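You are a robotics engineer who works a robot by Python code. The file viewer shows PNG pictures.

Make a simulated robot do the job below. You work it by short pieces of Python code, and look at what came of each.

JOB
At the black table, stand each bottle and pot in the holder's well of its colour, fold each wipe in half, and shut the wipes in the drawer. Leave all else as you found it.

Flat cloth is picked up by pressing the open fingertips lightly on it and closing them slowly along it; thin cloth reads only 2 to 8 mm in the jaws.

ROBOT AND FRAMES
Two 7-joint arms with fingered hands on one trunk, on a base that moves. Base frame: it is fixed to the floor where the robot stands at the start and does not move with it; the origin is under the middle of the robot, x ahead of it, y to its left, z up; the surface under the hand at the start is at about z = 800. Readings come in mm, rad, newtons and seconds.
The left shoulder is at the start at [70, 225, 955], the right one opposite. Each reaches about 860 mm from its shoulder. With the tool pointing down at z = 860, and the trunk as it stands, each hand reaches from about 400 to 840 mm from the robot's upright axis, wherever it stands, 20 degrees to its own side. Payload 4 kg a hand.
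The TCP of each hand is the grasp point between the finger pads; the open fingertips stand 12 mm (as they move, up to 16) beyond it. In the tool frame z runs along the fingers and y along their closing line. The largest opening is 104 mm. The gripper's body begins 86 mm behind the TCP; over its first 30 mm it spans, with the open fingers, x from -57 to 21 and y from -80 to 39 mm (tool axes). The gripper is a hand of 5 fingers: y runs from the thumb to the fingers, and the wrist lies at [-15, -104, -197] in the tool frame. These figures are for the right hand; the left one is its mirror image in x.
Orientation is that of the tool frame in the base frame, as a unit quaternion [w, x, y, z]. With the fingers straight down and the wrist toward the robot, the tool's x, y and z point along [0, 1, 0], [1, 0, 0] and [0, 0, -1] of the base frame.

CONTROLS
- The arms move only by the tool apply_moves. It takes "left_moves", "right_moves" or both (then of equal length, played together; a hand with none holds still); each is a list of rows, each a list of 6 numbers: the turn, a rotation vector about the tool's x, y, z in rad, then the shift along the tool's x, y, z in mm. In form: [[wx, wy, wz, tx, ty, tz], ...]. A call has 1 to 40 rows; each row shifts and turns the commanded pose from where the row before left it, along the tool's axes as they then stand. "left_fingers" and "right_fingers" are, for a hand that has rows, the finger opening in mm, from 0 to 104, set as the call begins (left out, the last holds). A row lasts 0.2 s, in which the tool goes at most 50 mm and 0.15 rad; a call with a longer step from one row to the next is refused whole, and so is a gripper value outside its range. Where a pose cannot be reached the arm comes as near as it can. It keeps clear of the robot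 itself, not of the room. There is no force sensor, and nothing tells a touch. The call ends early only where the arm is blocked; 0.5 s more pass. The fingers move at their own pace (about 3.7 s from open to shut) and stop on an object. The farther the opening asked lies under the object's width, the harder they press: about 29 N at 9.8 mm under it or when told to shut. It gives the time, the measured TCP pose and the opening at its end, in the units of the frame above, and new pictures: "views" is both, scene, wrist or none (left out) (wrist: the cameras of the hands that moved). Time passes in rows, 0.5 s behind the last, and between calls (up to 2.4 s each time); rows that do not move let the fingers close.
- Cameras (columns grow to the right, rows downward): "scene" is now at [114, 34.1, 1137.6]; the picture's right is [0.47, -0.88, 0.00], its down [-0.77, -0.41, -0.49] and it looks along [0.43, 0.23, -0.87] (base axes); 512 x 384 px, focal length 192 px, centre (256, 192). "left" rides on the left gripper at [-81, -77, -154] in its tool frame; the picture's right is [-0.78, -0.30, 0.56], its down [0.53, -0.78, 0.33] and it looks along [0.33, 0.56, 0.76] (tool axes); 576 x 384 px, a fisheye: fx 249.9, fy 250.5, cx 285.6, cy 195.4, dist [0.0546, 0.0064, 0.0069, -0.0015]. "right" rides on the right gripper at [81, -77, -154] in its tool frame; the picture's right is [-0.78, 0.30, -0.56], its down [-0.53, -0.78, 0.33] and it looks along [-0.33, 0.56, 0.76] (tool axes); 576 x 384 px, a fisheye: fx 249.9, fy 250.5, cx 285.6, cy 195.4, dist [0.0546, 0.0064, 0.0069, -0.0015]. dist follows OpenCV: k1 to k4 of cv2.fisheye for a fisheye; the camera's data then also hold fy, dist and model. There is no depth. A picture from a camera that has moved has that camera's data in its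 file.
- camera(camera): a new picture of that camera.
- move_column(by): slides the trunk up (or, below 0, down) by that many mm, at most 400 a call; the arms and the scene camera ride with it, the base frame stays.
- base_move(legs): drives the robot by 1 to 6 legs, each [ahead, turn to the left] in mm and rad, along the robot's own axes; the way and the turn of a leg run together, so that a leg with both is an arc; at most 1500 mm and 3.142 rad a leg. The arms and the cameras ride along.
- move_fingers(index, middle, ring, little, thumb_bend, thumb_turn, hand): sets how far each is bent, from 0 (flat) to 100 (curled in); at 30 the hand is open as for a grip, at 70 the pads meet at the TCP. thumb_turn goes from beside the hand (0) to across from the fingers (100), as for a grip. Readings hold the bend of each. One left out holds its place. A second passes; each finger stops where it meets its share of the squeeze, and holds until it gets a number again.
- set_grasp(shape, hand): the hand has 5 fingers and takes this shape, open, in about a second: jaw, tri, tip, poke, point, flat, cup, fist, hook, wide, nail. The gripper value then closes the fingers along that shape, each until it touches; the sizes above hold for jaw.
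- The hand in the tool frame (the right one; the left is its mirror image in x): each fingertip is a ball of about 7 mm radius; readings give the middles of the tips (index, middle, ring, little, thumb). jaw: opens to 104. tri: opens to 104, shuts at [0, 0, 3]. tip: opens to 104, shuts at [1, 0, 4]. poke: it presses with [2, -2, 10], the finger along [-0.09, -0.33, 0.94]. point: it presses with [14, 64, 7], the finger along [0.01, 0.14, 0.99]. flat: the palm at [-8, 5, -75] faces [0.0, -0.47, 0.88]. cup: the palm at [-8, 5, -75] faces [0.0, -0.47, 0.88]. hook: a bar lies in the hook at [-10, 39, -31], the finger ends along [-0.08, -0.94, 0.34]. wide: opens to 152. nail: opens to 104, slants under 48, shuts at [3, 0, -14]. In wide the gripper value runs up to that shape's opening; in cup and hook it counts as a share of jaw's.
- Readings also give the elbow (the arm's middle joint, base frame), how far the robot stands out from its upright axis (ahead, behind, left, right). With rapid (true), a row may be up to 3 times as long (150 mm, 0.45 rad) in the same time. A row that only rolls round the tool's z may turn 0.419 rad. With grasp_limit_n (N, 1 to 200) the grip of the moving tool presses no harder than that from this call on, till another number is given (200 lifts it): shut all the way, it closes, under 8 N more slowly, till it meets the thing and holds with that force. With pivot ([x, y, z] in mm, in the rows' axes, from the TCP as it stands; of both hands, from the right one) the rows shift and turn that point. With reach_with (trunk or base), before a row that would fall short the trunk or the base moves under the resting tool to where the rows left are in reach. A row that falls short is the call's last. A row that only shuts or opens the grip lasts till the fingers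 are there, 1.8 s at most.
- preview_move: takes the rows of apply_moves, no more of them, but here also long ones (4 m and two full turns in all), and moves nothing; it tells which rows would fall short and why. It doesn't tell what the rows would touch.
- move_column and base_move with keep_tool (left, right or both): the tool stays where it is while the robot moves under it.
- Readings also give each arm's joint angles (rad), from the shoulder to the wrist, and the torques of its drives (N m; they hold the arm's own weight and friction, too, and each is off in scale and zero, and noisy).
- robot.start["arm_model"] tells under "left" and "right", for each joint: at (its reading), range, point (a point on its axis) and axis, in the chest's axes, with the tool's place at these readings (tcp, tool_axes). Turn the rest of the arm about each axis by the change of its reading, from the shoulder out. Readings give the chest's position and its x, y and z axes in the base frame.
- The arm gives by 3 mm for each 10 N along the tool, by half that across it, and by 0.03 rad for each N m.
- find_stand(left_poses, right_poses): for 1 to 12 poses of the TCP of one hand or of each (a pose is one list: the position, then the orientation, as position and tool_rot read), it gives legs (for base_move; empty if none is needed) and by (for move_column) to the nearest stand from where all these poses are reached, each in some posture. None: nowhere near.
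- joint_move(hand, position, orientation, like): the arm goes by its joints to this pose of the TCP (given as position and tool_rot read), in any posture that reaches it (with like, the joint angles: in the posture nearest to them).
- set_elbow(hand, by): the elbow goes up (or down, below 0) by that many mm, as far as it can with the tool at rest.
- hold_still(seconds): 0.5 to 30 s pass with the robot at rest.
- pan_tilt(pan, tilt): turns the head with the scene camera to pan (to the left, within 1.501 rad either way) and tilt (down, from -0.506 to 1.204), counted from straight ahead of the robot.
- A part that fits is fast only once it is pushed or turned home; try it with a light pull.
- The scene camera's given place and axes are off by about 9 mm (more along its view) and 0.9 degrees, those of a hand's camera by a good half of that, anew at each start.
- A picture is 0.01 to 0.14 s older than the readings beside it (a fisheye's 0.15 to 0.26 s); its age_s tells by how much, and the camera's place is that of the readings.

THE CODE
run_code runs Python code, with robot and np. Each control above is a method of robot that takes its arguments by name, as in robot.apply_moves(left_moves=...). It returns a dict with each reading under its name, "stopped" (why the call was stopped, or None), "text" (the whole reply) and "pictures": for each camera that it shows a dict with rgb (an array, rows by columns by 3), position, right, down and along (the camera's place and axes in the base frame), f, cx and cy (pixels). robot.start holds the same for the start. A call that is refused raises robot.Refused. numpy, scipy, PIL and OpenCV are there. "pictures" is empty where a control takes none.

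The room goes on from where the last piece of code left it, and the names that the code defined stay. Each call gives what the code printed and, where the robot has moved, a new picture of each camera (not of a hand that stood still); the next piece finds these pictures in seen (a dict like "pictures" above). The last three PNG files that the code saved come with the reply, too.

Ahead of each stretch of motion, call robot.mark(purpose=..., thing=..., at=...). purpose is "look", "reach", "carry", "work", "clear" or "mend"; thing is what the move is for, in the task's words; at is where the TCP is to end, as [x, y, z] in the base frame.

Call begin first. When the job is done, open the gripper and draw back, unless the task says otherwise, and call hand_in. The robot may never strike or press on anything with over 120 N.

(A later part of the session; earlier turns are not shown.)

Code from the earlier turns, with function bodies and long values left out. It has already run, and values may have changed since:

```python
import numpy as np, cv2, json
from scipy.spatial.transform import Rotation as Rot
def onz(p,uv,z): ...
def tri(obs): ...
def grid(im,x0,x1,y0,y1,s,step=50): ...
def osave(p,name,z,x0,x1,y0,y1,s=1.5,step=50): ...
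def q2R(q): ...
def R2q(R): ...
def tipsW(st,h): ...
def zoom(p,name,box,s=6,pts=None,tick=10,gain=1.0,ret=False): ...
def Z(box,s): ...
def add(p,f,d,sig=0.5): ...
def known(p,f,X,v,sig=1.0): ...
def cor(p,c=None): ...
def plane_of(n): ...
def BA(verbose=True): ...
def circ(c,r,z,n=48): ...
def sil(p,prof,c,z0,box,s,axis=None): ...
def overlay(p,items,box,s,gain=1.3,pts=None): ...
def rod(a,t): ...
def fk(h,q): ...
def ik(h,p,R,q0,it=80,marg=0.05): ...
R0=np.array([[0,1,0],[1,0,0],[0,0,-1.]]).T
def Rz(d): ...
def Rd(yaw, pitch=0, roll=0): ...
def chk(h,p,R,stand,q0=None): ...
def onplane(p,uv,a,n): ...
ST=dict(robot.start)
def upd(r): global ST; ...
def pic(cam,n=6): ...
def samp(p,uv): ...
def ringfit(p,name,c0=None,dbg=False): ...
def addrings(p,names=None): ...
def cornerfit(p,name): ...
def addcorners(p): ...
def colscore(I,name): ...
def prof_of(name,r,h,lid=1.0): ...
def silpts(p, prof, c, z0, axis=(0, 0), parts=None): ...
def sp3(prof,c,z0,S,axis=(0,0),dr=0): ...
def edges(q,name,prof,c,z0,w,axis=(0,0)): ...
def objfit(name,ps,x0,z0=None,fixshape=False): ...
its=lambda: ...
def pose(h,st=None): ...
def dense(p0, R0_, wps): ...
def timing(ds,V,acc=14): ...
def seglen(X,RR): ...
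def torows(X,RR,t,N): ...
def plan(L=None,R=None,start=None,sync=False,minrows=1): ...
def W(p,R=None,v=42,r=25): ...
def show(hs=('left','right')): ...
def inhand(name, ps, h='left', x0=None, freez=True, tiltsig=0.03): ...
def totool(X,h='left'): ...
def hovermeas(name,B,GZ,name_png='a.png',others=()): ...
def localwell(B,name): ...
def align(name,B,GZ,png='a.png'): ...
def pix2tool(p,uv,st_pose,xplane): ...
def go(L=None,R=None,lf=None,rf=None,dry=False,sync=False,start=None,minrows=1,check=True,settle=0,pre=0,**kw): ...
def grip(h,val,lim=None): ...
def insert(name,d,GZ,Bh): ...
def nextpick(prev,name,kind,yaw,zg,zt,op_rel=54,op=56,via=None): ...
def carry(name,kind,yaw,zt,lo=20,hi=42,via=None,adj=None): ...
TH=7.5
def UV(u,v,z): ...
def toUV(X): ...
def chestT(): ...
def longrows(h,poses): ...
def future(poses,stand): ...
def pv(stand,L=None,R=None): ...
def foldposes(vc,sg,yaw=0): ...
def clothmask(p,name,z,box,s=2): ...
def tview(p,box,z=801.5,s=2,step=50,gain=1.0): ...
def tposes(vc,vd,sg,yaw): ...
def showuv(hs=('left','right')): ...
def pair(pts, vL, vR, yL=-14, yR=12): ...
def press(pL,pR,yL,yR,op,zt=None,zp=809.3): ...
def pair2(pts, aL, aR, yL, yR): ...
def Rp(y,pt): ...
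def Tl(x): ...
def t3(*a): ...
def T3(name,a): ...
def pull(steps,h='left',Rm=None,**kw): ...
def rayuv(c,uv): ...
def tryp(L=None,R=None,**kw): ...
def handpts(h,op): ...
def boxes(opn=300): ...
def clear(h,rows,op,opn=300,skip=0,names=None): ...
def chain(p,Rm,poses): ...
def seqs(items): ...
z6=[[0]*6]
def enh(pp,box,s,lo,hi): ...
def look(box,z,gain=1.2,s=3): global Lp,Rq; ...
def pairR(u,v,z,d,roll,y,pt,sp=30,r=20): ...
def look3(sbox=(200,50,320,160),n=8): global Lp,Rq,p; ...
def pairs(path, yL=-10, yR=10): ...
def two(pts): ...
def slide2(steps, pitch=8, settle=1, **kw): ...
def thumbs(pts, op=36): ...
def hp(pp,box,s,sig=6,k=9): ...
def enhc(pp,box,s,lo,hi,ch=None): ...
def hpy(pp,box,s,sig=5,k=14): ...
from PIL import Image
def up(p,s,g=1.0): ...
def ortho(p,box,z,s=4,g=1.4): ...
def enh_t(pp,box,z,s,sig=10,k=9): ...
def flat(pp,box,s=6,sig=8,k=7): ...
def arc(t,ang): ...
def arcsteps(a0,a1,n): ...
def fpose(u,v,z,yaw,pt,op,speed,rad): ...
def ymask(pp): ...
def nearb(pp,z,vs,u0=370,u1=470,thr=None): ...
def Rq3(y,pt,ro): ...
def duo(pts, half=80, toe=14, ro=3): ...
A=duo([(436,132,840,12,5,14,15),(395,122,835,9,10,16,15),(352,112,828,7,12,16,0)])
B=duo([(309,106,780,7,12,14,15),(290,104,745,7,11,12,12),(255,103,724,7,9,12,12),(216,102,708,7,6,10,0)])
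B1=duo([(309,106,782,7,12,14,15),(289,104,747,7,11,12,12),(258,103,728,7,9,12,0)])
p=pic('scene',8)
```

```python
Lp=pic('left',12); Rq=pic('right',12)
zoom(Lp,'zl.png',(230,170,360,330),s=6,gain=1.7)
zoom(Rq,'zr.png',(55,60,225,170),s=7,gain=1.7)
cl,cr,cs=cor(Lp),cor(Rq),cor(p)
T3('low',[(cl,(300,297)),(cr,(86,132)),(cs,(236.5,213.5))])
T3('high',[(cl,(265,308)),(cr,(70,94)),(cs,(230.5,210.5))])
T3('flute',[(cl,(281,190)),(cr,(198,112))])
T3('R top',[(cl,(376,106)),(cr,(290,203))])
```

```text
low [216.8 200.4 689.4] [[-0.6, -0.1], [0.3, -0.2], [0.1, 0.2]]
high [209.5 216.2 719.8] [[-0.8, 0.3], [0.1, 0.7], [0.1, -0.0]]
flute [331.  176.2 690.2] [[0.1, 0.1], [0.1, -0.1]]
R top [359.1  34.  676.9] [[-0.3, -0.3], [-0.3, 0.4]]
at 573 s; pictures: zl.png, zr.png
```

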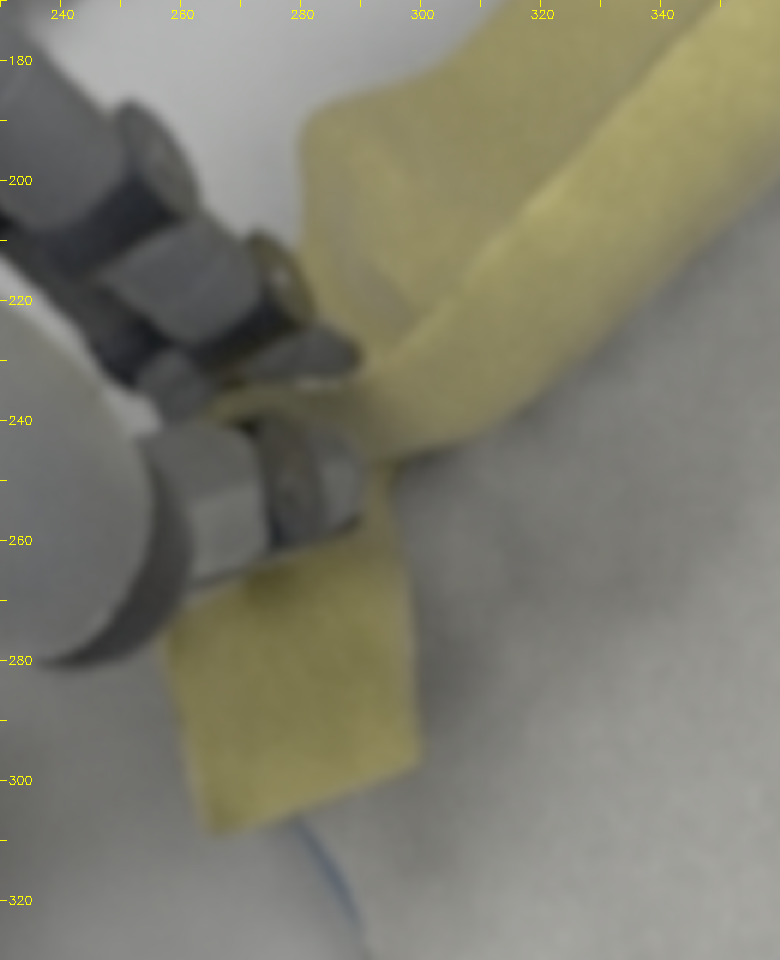

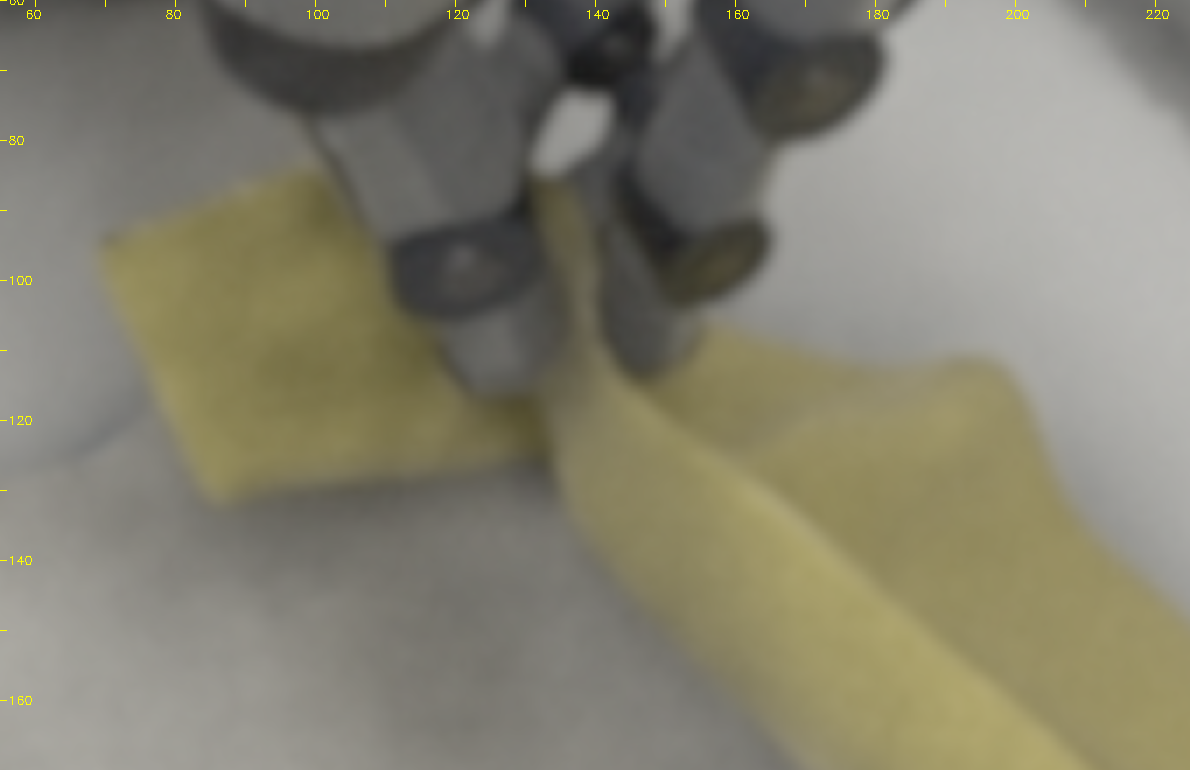

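```python
L=[W(UV(250,183,727),Rq3(-7,9,-3),v=0.5,r=0),W(UV(246,200,768),Rq3(-7,6,-2),v=14,r=0)]
robot.mark(purpose="mend",thing="yellow wipe",at=list(map(float,UV(246,200,768))))
r=go([W(UV(246,200,768),Rq3(-7,6,-2),v=12,r=0)],None,sync=True,pre=4,settle=1,lf=30)
showuv()
print(ST['left_fingertips'], ST['right_fingertips'])
look((150,400,-30,300),683,gain=1.4)
p=pic('scene',8); zoom(p,'s.png',(205,140,320,250),s=9,gain=1.1)
```

```text
left [217.9 230.3 768.1] yaw/pitch/roll [ 0.8  5.8 -1.3] open 31.7 elbow [11.0, 547.0, 965.0] q [1.2, 0.79, -1.55, 2.28, 0.48, -1.41, 1.45]
t 575.7 base [-229.5, 71.3, 0.132] chest z 1053.5
left uv [246.1 199.9 768.1] ypr [-6.7  5.8 -1.3] open 31.7 tips z [766.9 766.6 770.1 782.1 763.2] tq [11.93, 1.27, 6.55, 1.84, -0.93, 0.27, 0.0]
right uv [267.8  23.5 728.3] ypr [20.5  9.6 -0.5] open 0.0 tips z [724.7 724.  728.8 741.2 725.1] tq [13.56, 0.95, 5.64, 2.95, -0.74, -0.16, 0.26]
[[-6.4, 22.7, 3.7], [12.0, 21.4, 3.4], [27.7, 22.5, -0.4], [42.9, 24.8, -12.5], [0.4, -23.1, 2.6]] [[5.3, 4.7, 4.4], [-10.6, 3.5, 5.0], [-28.2, 0.0, -0.2], [-42.8, 2.1, -12.3], [-0.6, -5.5, 2.3]]
at 576 s; pictures: scene, left, t.png, lr.png, s.png
```

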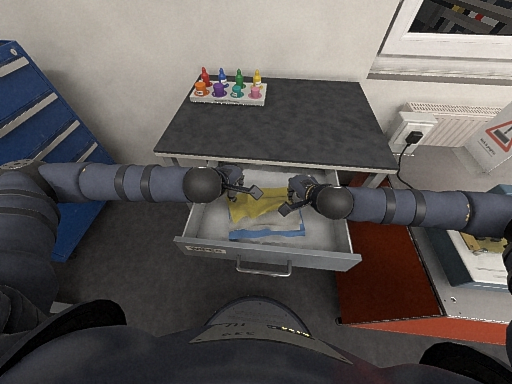

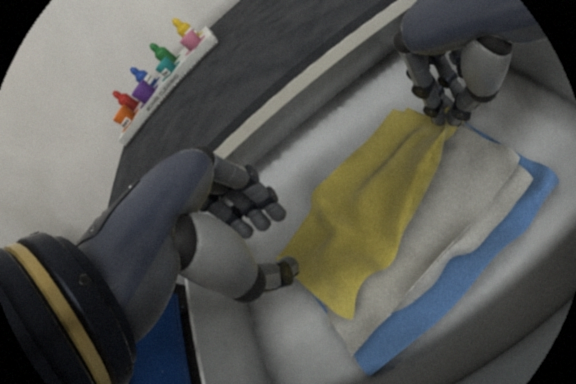

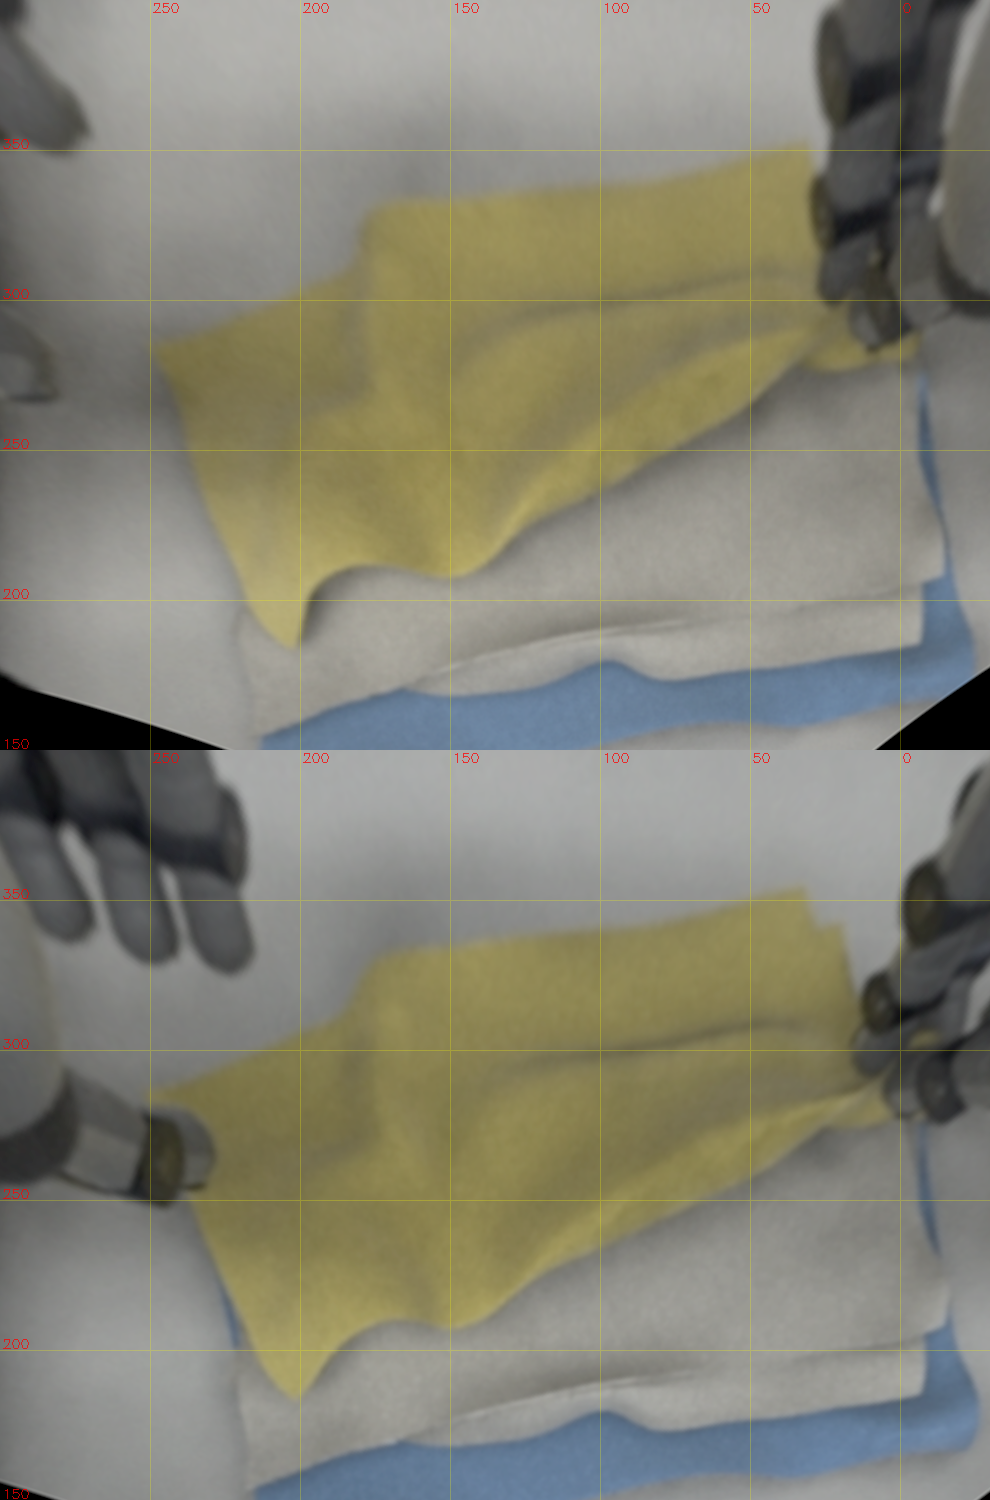

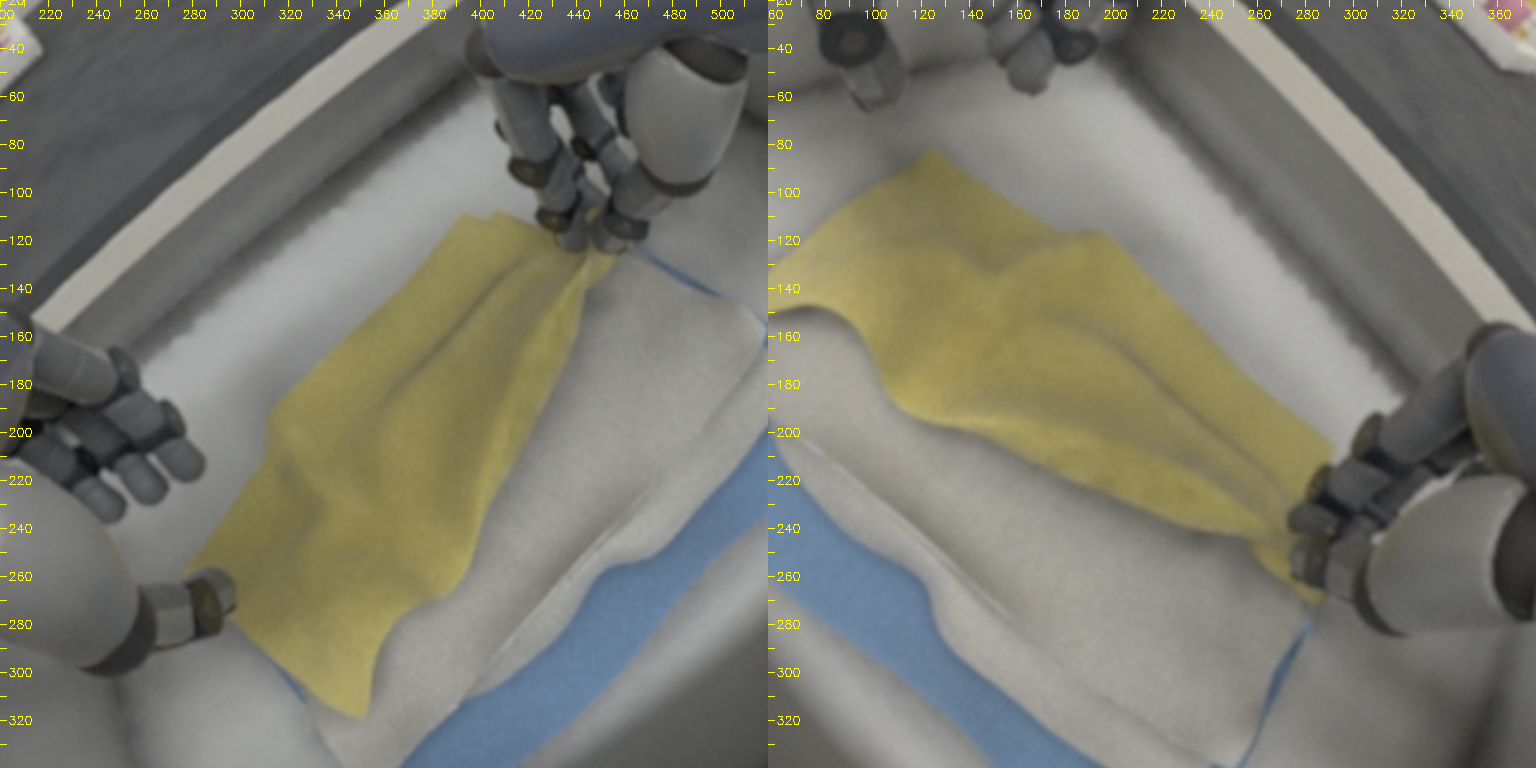

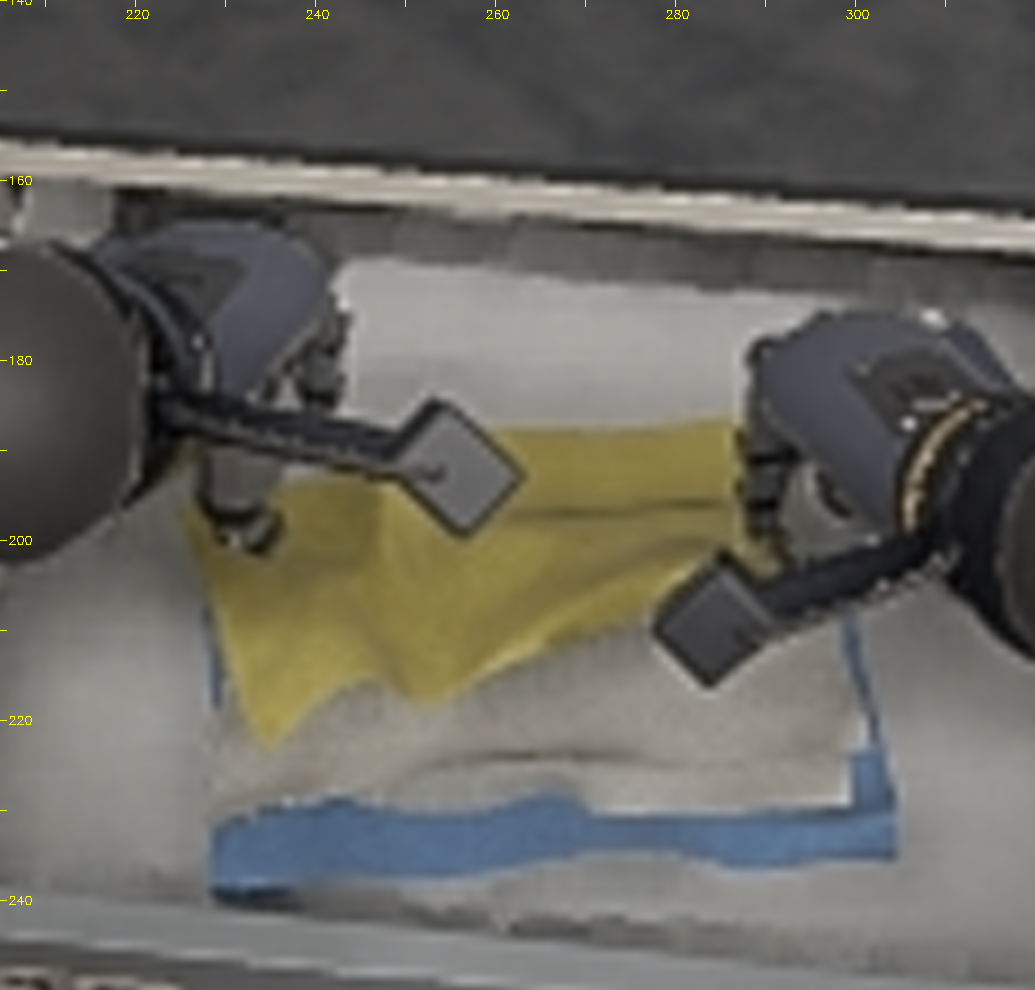

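```python
Lp=pic('left',24); Rq=pic('right',24)
box=(140,370,0,280)
a=tview(flat(Rq,box,k=9),box,z=681,s=3.6,gain=1); b=tview(flat(Lp,box,k=9),box,z=681,s=3.6,gain=1)
Image.fromarray(np.vstack([a,b]).astype(np.uint8)).save('t2.png')
zoom(Rq,'zr.png',(50,65,220,190),s=7,gain=1.7)
Image.fromarray(enhc(Lp,(270,230,430,384),7,60,150)).save('zl.png')
```

```text
at 576 s; pictures: t2.png, zr.png, zl.png
```

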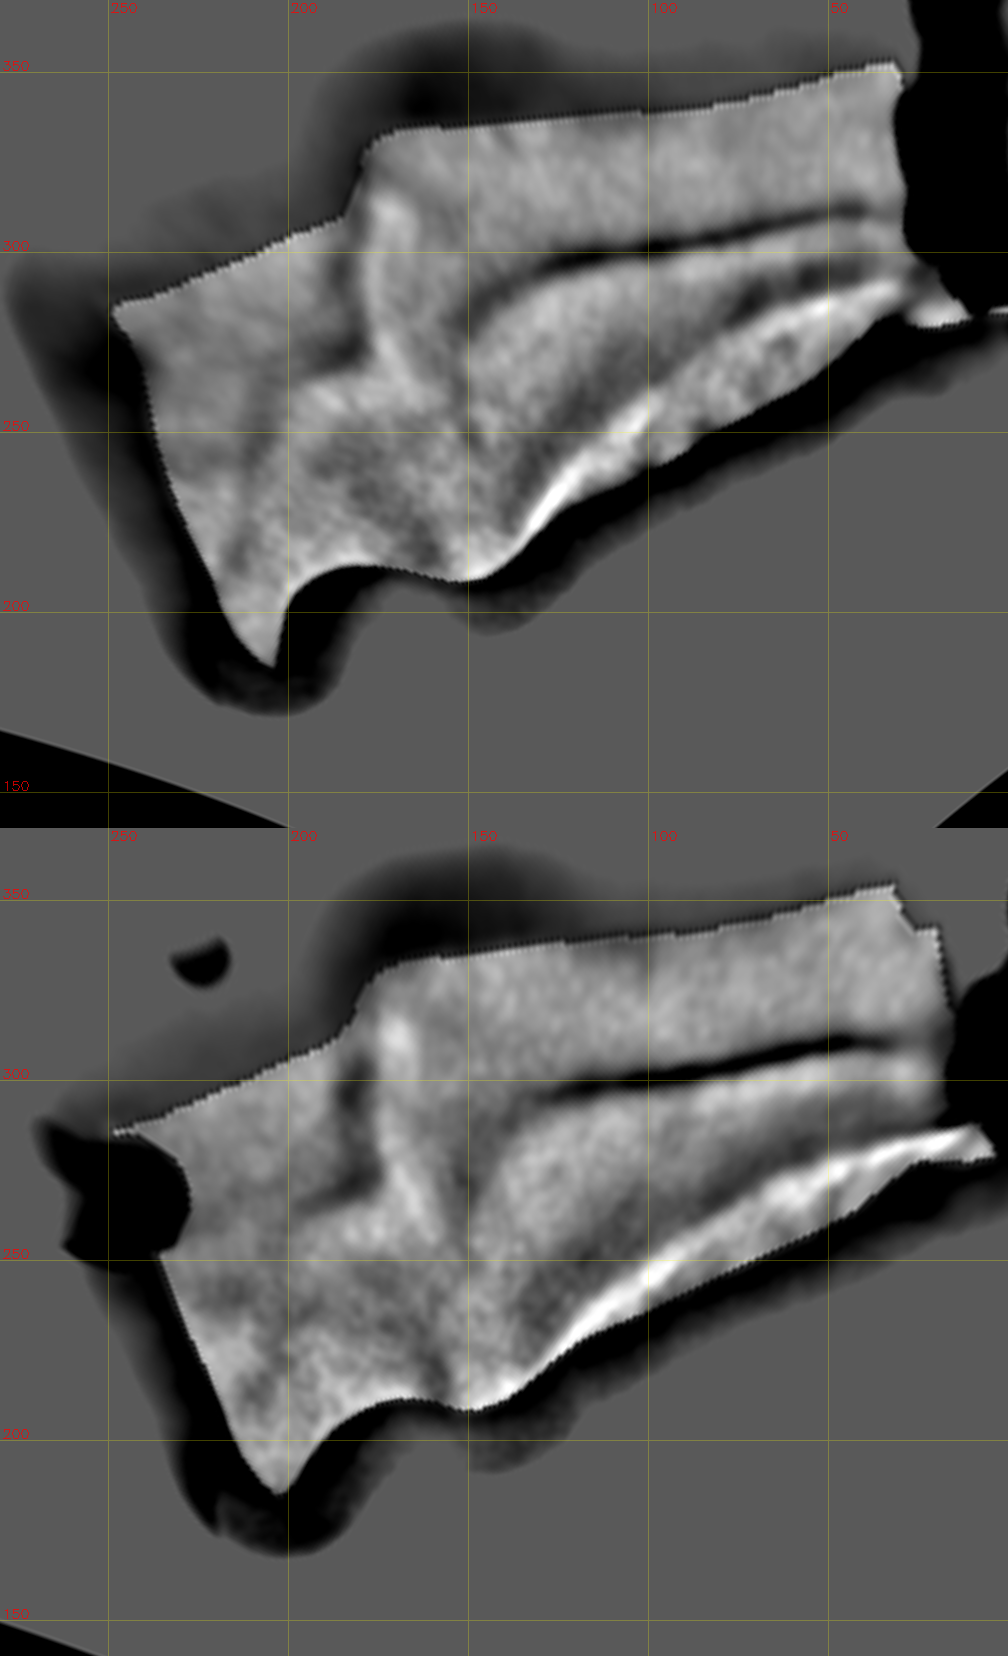

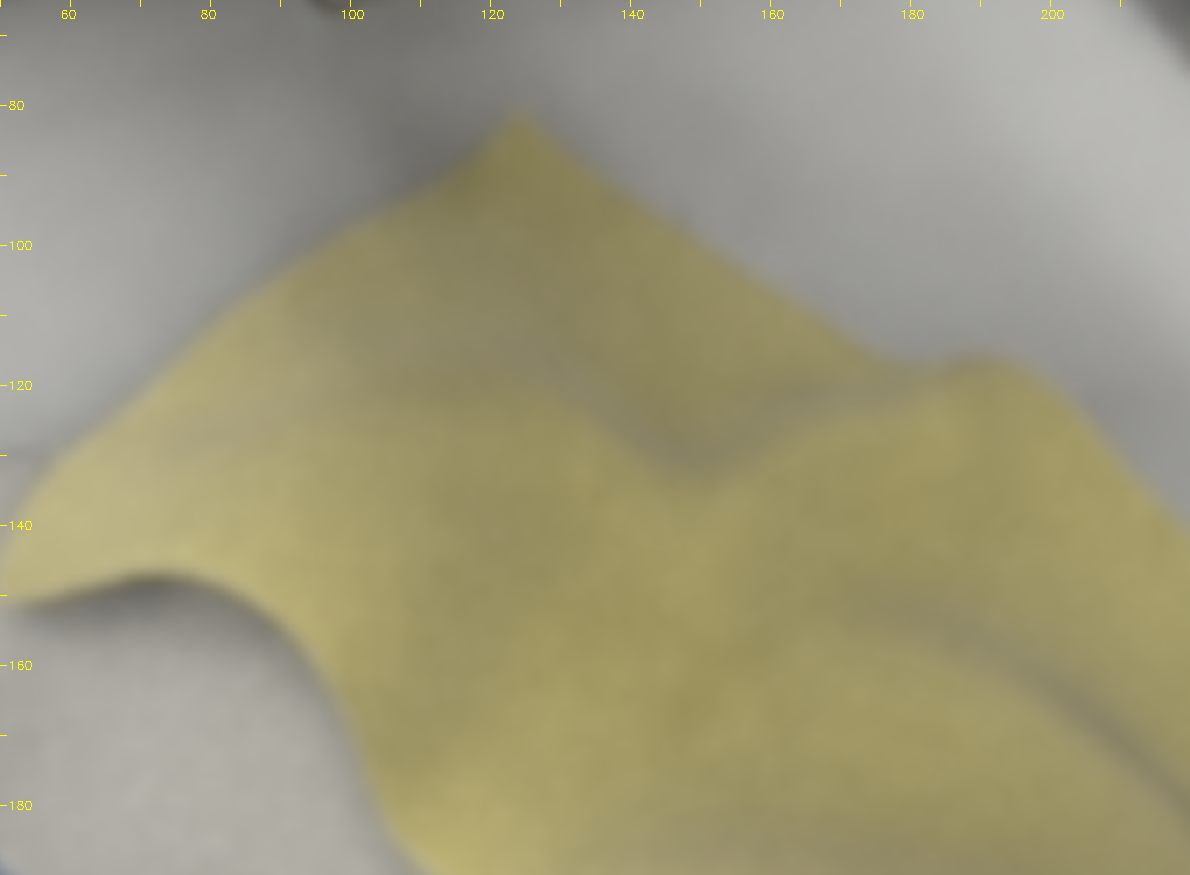

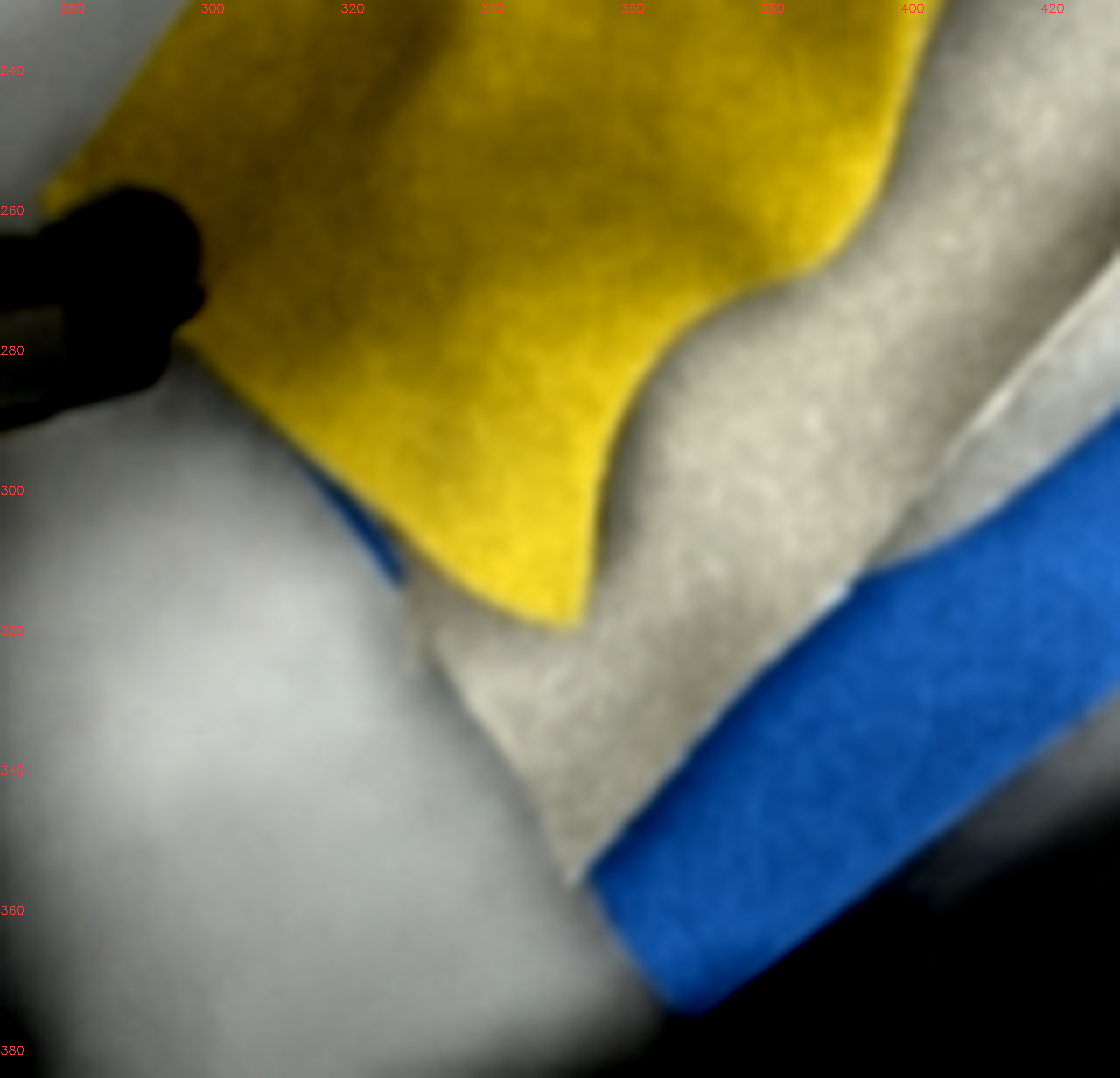

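```python
cl=cor(Lp)
for n,q,z in [('white lower L',(329,325.5),677),('white top L',(351,356.5),684),('blue crest L',(368,374),680)]:
    print(n,toUV(onz(cl,np.array(q,float),z)).round(1))
Image.fromarray(enhc(Lp,(305,290,385,375),12,75,140)).save('zl.png')
```

```text
white lower L [189.6 227.3 677. ]
white top L [153.1 217.7 684. ]
blue crest L [132.3 211.9 680. ]
at 576 s; pictures: zl.png
```

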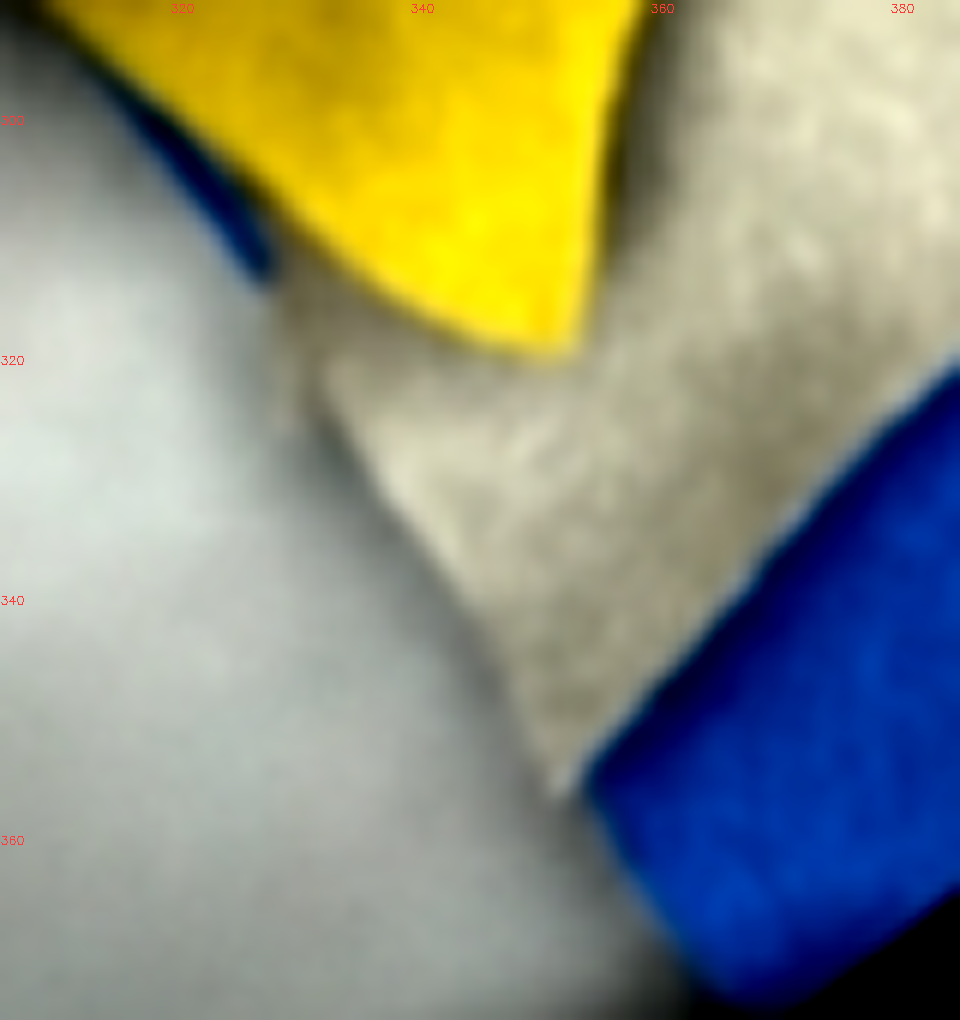

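```python
cs=cor(p)
for n,q in [('far-left',(229.3,202)),('valleyL',(229.5,206)),('c1',(236,199.5)),('v1',(236,202.5)),('c2',(250,200)),('v2',(250,203.5)),('c3',(262,198.8)),('c4',(277,197.3)),('ear',(293,196.8)),('right',(297.5,202)),('blueL far',(227.8,206)),('top L',(228.8,231.5)),('low L',(227.5,222))]:
    print(n,[toUV(onz(cs,np.array(q,float),z))[:2].round(0).tolist() for z in (678,688,698)])
```

```text
far-left [[267.0, 235.0], [261.0, 233.0], [255.0, 231.0]]
valleyL [[251.0, 232.0], [245.0, 229.0], [239.0, 227.0]]
c1 [[280.0, 213.0], [274.0, 212.0], [267.0, 210.0]]
v1 [[268.0, 211.0], [261.0, 210.0], [255.0, 208.0]]
c2 [[283.0, 163.0], [277.0, 163.0], [270.0, 162.0]]
v2 [[269.0, 162.0], [262.0, 161.0], [256.0, 160.0]]
c3 [[293.0, 121.0], [286.0, 121.0], [279.0, 121.0]]
c4 [[305.0, 68.0], [298.0, 69.0], [291.0, 69.0]]
ear [[313.0, 10.0], [306.0, 12.0], [299.0, 14.0]]
right [[292.0, -5.0], [285.0, -3.0], [279.0, -1.0]]
blueL far [[251.0, 238.0], [244.0, 235.0], [238.0, 233.0]]
top L [[156.0, 217.0], [152.0, 215.0], [147.0, 213.0]]
low L [[189.0, 227.0], [184.0, 225.0], [179.0, 223.0]]
at 576 s; pictures: none, as the robot has not moved
```

```python
p=pic('scene',12); cs=cor(p); cl=cor(Lp); cr=cor(Rq)
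vs2=[200,195,190,185,180,170,160,150,140]
for z in (683,690,697,704,711):
    print(z)
    for nme,pp in (('L',Lp),('R',Rq),('S',p)): print('  ',nme,nearb(pp,z,vs2,170,260))
T3('tip',[(cl,(352,319.5)),(cr,(49,151.5)),(cs,(234.5,223))])
for q in [(155,152),(398,171),(360,82),(203,76)]: print(q,toUV(onz(cs,np.array(q,float),800)).round())
```

```text
683
   L [185.  191.  198.  203.  206.  210.  209.5 207.5 210. ]
   R [188.5 204.  208.  210.5 211.5 211.5 209.  207.5 211. ]
   S [186.5 191.5 199.  205.5 210.  214.  213.5 208.  210.5]
690
   L [183.  187.  194.  199.5 203.5 207.5 208.  205.5 208. ]
   R [183.5 187.  202.  206.  208.  209.  207.5 205.5 207. ]
   S [182.5 186.5 194.  200.5 205.5 210.  210.  204.5 206.5]
697
   L [183.  183.  189.5 196.  200.5 205.5 206.  203.5 205.5]
   R [186.  182.  185.5 200.  204.  206.5 206.  203.5 203.5]
   S [179.5 181.5 188.5 196.  201.  206.  206.5 200.5 202. ]
704
   L [183.5 180.5 185.  192.5 197.5 203.  204.  201.5 203.5]
   R [191.  184.5 180.5 184.  198.5 203.5 204.  202.  200.5]
   S [176.  177.  183.5 191.  196.  202.  203.  197.  198.5]
711
   L [185.  180.  181.5 188.5 194.5 200.5 202.  200.  201.5]
   R [203.  190.  183.  179.  183.  199.5 201.5 200.5 198.5]
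   S [173.  173.  178.  185.5 191.5 198.  199.  193.5 194.5]
tip [183.3 201.5 684.8] [[-0.7, -0.6], [-0.1, -0.9], [0.2, 0.4]]
(155, 152) [364. 495. 800.]
(398, 171) [ 360. -300.  800.]
(360, 82) [ 969. -316.  800.]
(203, 76) [947. 485. 800.]
at 576 s; pictures: none, as the robot has not moved
```

```python
def tpose(u,v,z,yaw,pt,op,speed,rad,ro=0):
    Rm=Rq3(yaw,pt,ro); return W(UV(u,v,z)-Rm@np.array([0,-(op/2+8),3.0]),Rm,v=speed,r=rad)
op=22
L=[tpose(184,182,722,8,10,op,18,12),tpose(185,181,689,10,12,op,9,4),tpose(195,183.5,689,10,12,op,5,0)]
R=[W(UV(268,23.5,728.3),Rq3(31,9.6,3),v=10,r=0)]
print(tryp(L,None,sync=True)); print(tryp(L,R,sync=True))
print(toUV(L[-1]['p']))
for cv,s in [(-100,-12),(-110,-18)]:
    c,sn=np.cos(np.radians(s)),np.sin(np.radians(s))
    pts=[(250,100,800,8,8,30,20),(290,70,900,0,12,40,30),(380,0,945,s/2,12,40,30)]+[(440+d*c,cv+d*sn,z,s,pt,40,5) for d,z,pt in [(130,935,16),(110,905,15),(60,860,12),(0,822,10)]]
    Q=duo(pts,half=93,toe=10,ro=0)
    print(cv,s,tryp(**Q,sync=True))
```

```text
(11, 'every row is in reach')
Traceback (most recent call last):
  File "code271", line 7, in <module>
    print(tryp(L,None,sync=True)); print(tryp(L,R,sync=True))
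                                         ~~~~^^^^^^^^^^^^^^^
  File "code113", line 2, in tryp
    pl=plan(L,R,None,kw.get('sync',False),1); args={h+'_moves':pl[h][0] for h in pl}
  File "code14", line 44, in plan
    t=timing(np.maximum(D['left'][3],D['right'][3]),np.minimum(D['left'][2],D['right'][2])); TT={h:t for h in D}
             ~~~~~~~~~~^^^^^^^^^^^^^^^^^^^^^^^^^^^^
ValueError: operands could not be broadcast together with shapes (360,) (120,)
at 576 s; pictures: scene
```

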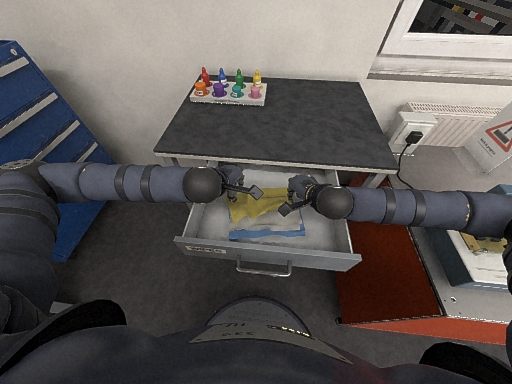

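```python
print(toUV(L[-1]['p']))
for cv,s in [(-100,-10),(-115,-18)]:
    c,sn=np.cos(np.radians(s)),np.sin(np.radians(s))
    pts=[(250,110,800,8,8,45,20),(290,70,900,0,12,45,30),(380,0,945,s/2,12,45,30)]+[(440+d*c,cv+d*sn,z,s,pt,40,5) for d,z,pt in [(130,935,16),(110,905,15),(60,860,12),(0,822,10)]]
    Q=duo(pts,half=93,toe=10,ro=0)
    print(cv,s,tryp(**Q,sync=True))
```

```text
[212.7 186.8 695.8]
-100 -10 (20, 'left hand would fall short: row 14 (row 14: the arm is stretched; short by 10.0 mm and 0.0 rad; another posture of the arm reaches the last pose; with reach_with the robot looks for a place from which the rows are in reach)')
-115 -18 (21, 'left hand would fall short: row 15 (row 15: the arm is stretched; short by 39.0 mm and 0.035 rad; another posture of the arm reaches the last pose; with reach_with the robot looks for a place from which the rows are in reach)')
at 576 s; pictures: scene
```

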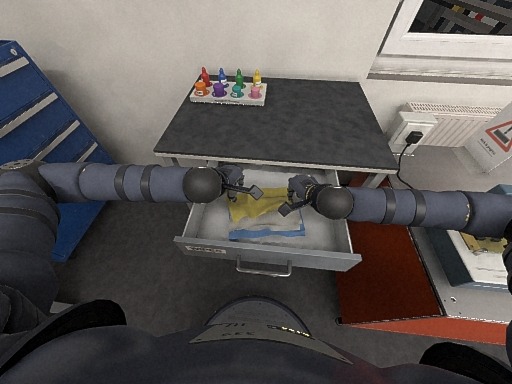

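```python
robot.mark(purpose="mend",thing="yellow wipe",at=list(map(float,L[-1]['p'])))
r=go(L,None,sync=True,settle=1,lf=op)
showuv()
for h in ['left']: print(h,[np.round(toUV(t),1).tolist() for t in tipsW(ST,h)[[0,1,4]]])
Lp=pic('left',8); Rq=pic('right',8)
zoom(Lp,'zl.png',(225,170,375,320),s=6,gain=1.7)
zoom(Rq,'zr.png',(20,70,200,220),s=6,gain=1.7)
```

```text
left [186.1 213.2 694.9] yaw/pitch/roll [17.3 11.7 -1.7] open 22.3 elbow [22.0, 500.0, 897.0] q [0.99, 0.61, -1.71, 2.23, 0.08, -1.72, 1.82]
t 578.2 base [-229.5, 71.3, 0.132] chest z 1053.9
left uv [212.3 187.1 694.9] ypr [ 9.8 11.7 -1.7] open 22.3 tips z [694.6 694.6 698.5 709.3 687.9] tq [12.03, 1.59, 4.99, 3.67, -0.92, -0.07, 0.08]
right uv [267.9  23.4 728.1] ypr [20.5  9.6 -0.5] open 0.0 tips z [724.5 723.8 728.6 741.  724.9] tq [14.31, 1.27, 5.81, 2.74, -0.66, -0.2, 0.1]
left [[231.8, 183.8, 694.6], [229.2, 200.5, 694.6], [194.4, 183.8, 687.9]]
at 578 s; pictures: scene, left, zl.png, zr.png
```

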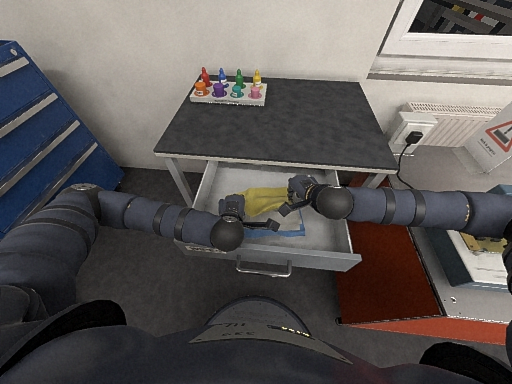

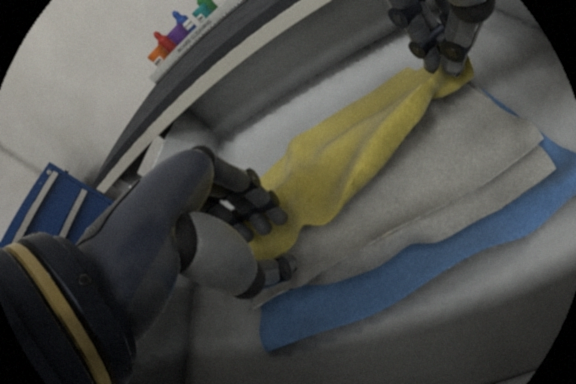

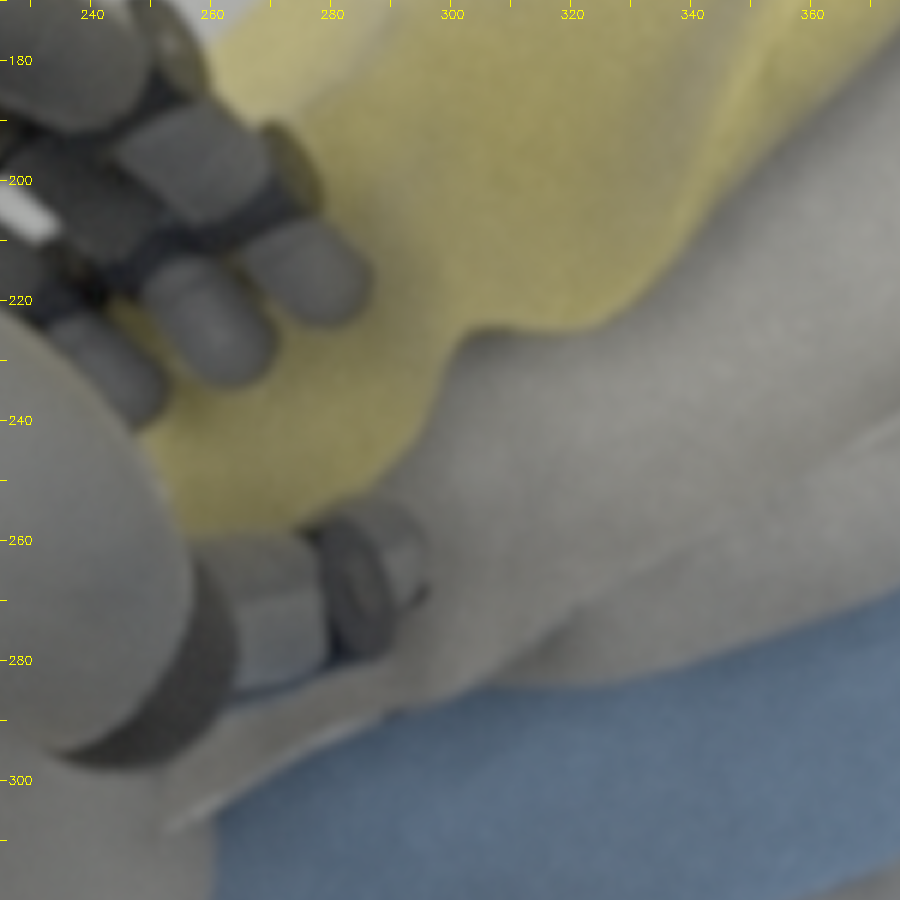

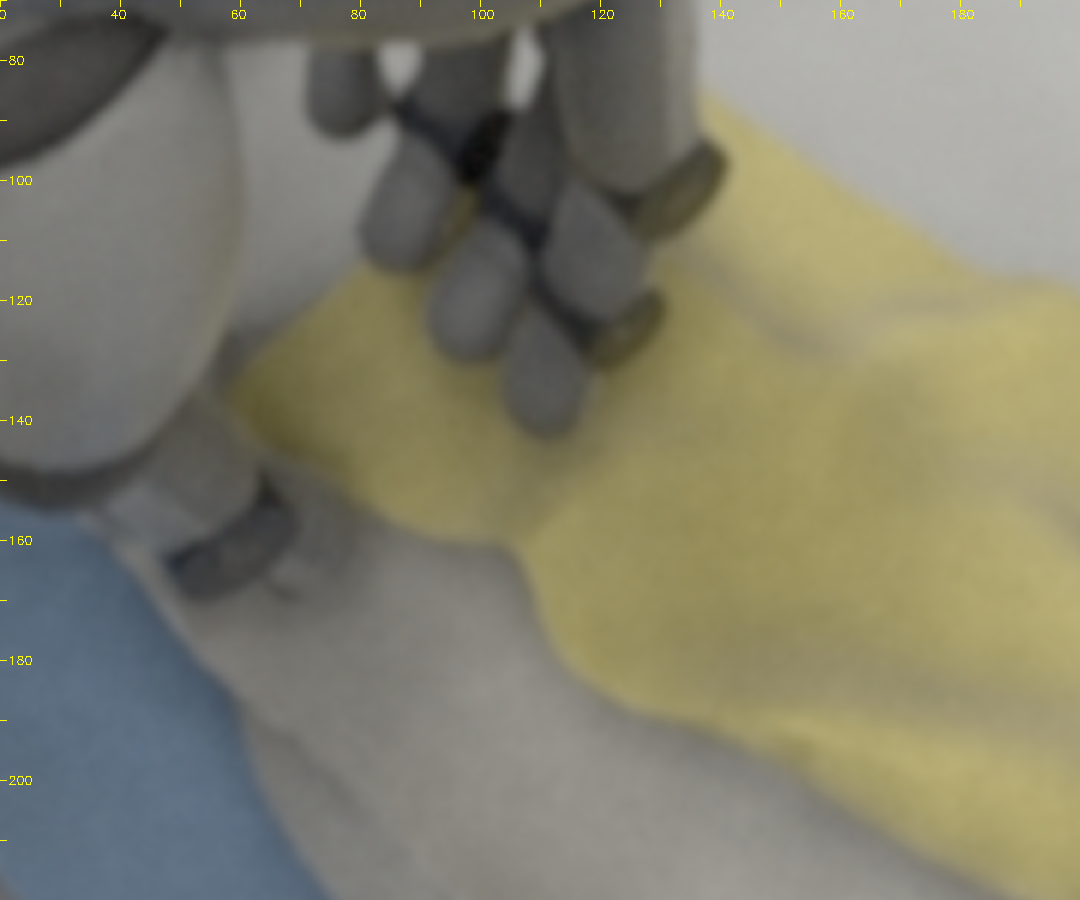

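```python
rows=[[0,0,0,0,-0.6,1.6]]+[[0,0,0,0,-2.6,0.3]]*4+z6*4
r=robot.apply_moves(left_moves=rows,left_fingers=0,grasp_limit_n=20); upd(r)
showuv(); print(ST['left_fingertips'])
for h in ['left']: print(h,[np.round(toUV(t),1).tolist() for t in tipsW(ST,h)[[0,1,4]]])
Lp=pic('left',8); Rq=pic('right',8)
zoom(Lp,'zl.png',(225,170,375,320),s=6,gain=1.7)
zoom(Rq,'zr.png',(20,70,200,220),s=6,gain=1.7)
```

```text
left uv [202.5 184.5 692.1] ypr [10.  12.  -1.8] open 0.0 tips z [688.6 687.  691.6 702.6 690.2] tq [9.87, 0.35, 4.4, 3.01, -0.46, -0.17, 0.06]
right uv [267.6  23.4 728.2] ypr [20.5  9.6 -0.5] open 0.0 tips z [724.6 723.9 728.7 741.1 725. ] tq [13.18, 1.07, 5.84, 2.91, -0.73, -0.25, 0.15]
[[-5.2, 3.3, 4.4], [12.5, 1.9, 5.2], [28.8, 0.4, -0.3], [42.6, 1.6, -11.7], [1.8, 0.0, 1.9]]
left [[207.5, 180.0, 688.6], [203.3, 197.2, 687.0], [202.6, 186.3, 690.2]]
at 581 s; pictures: scene, left, zl.png, zr.png
```

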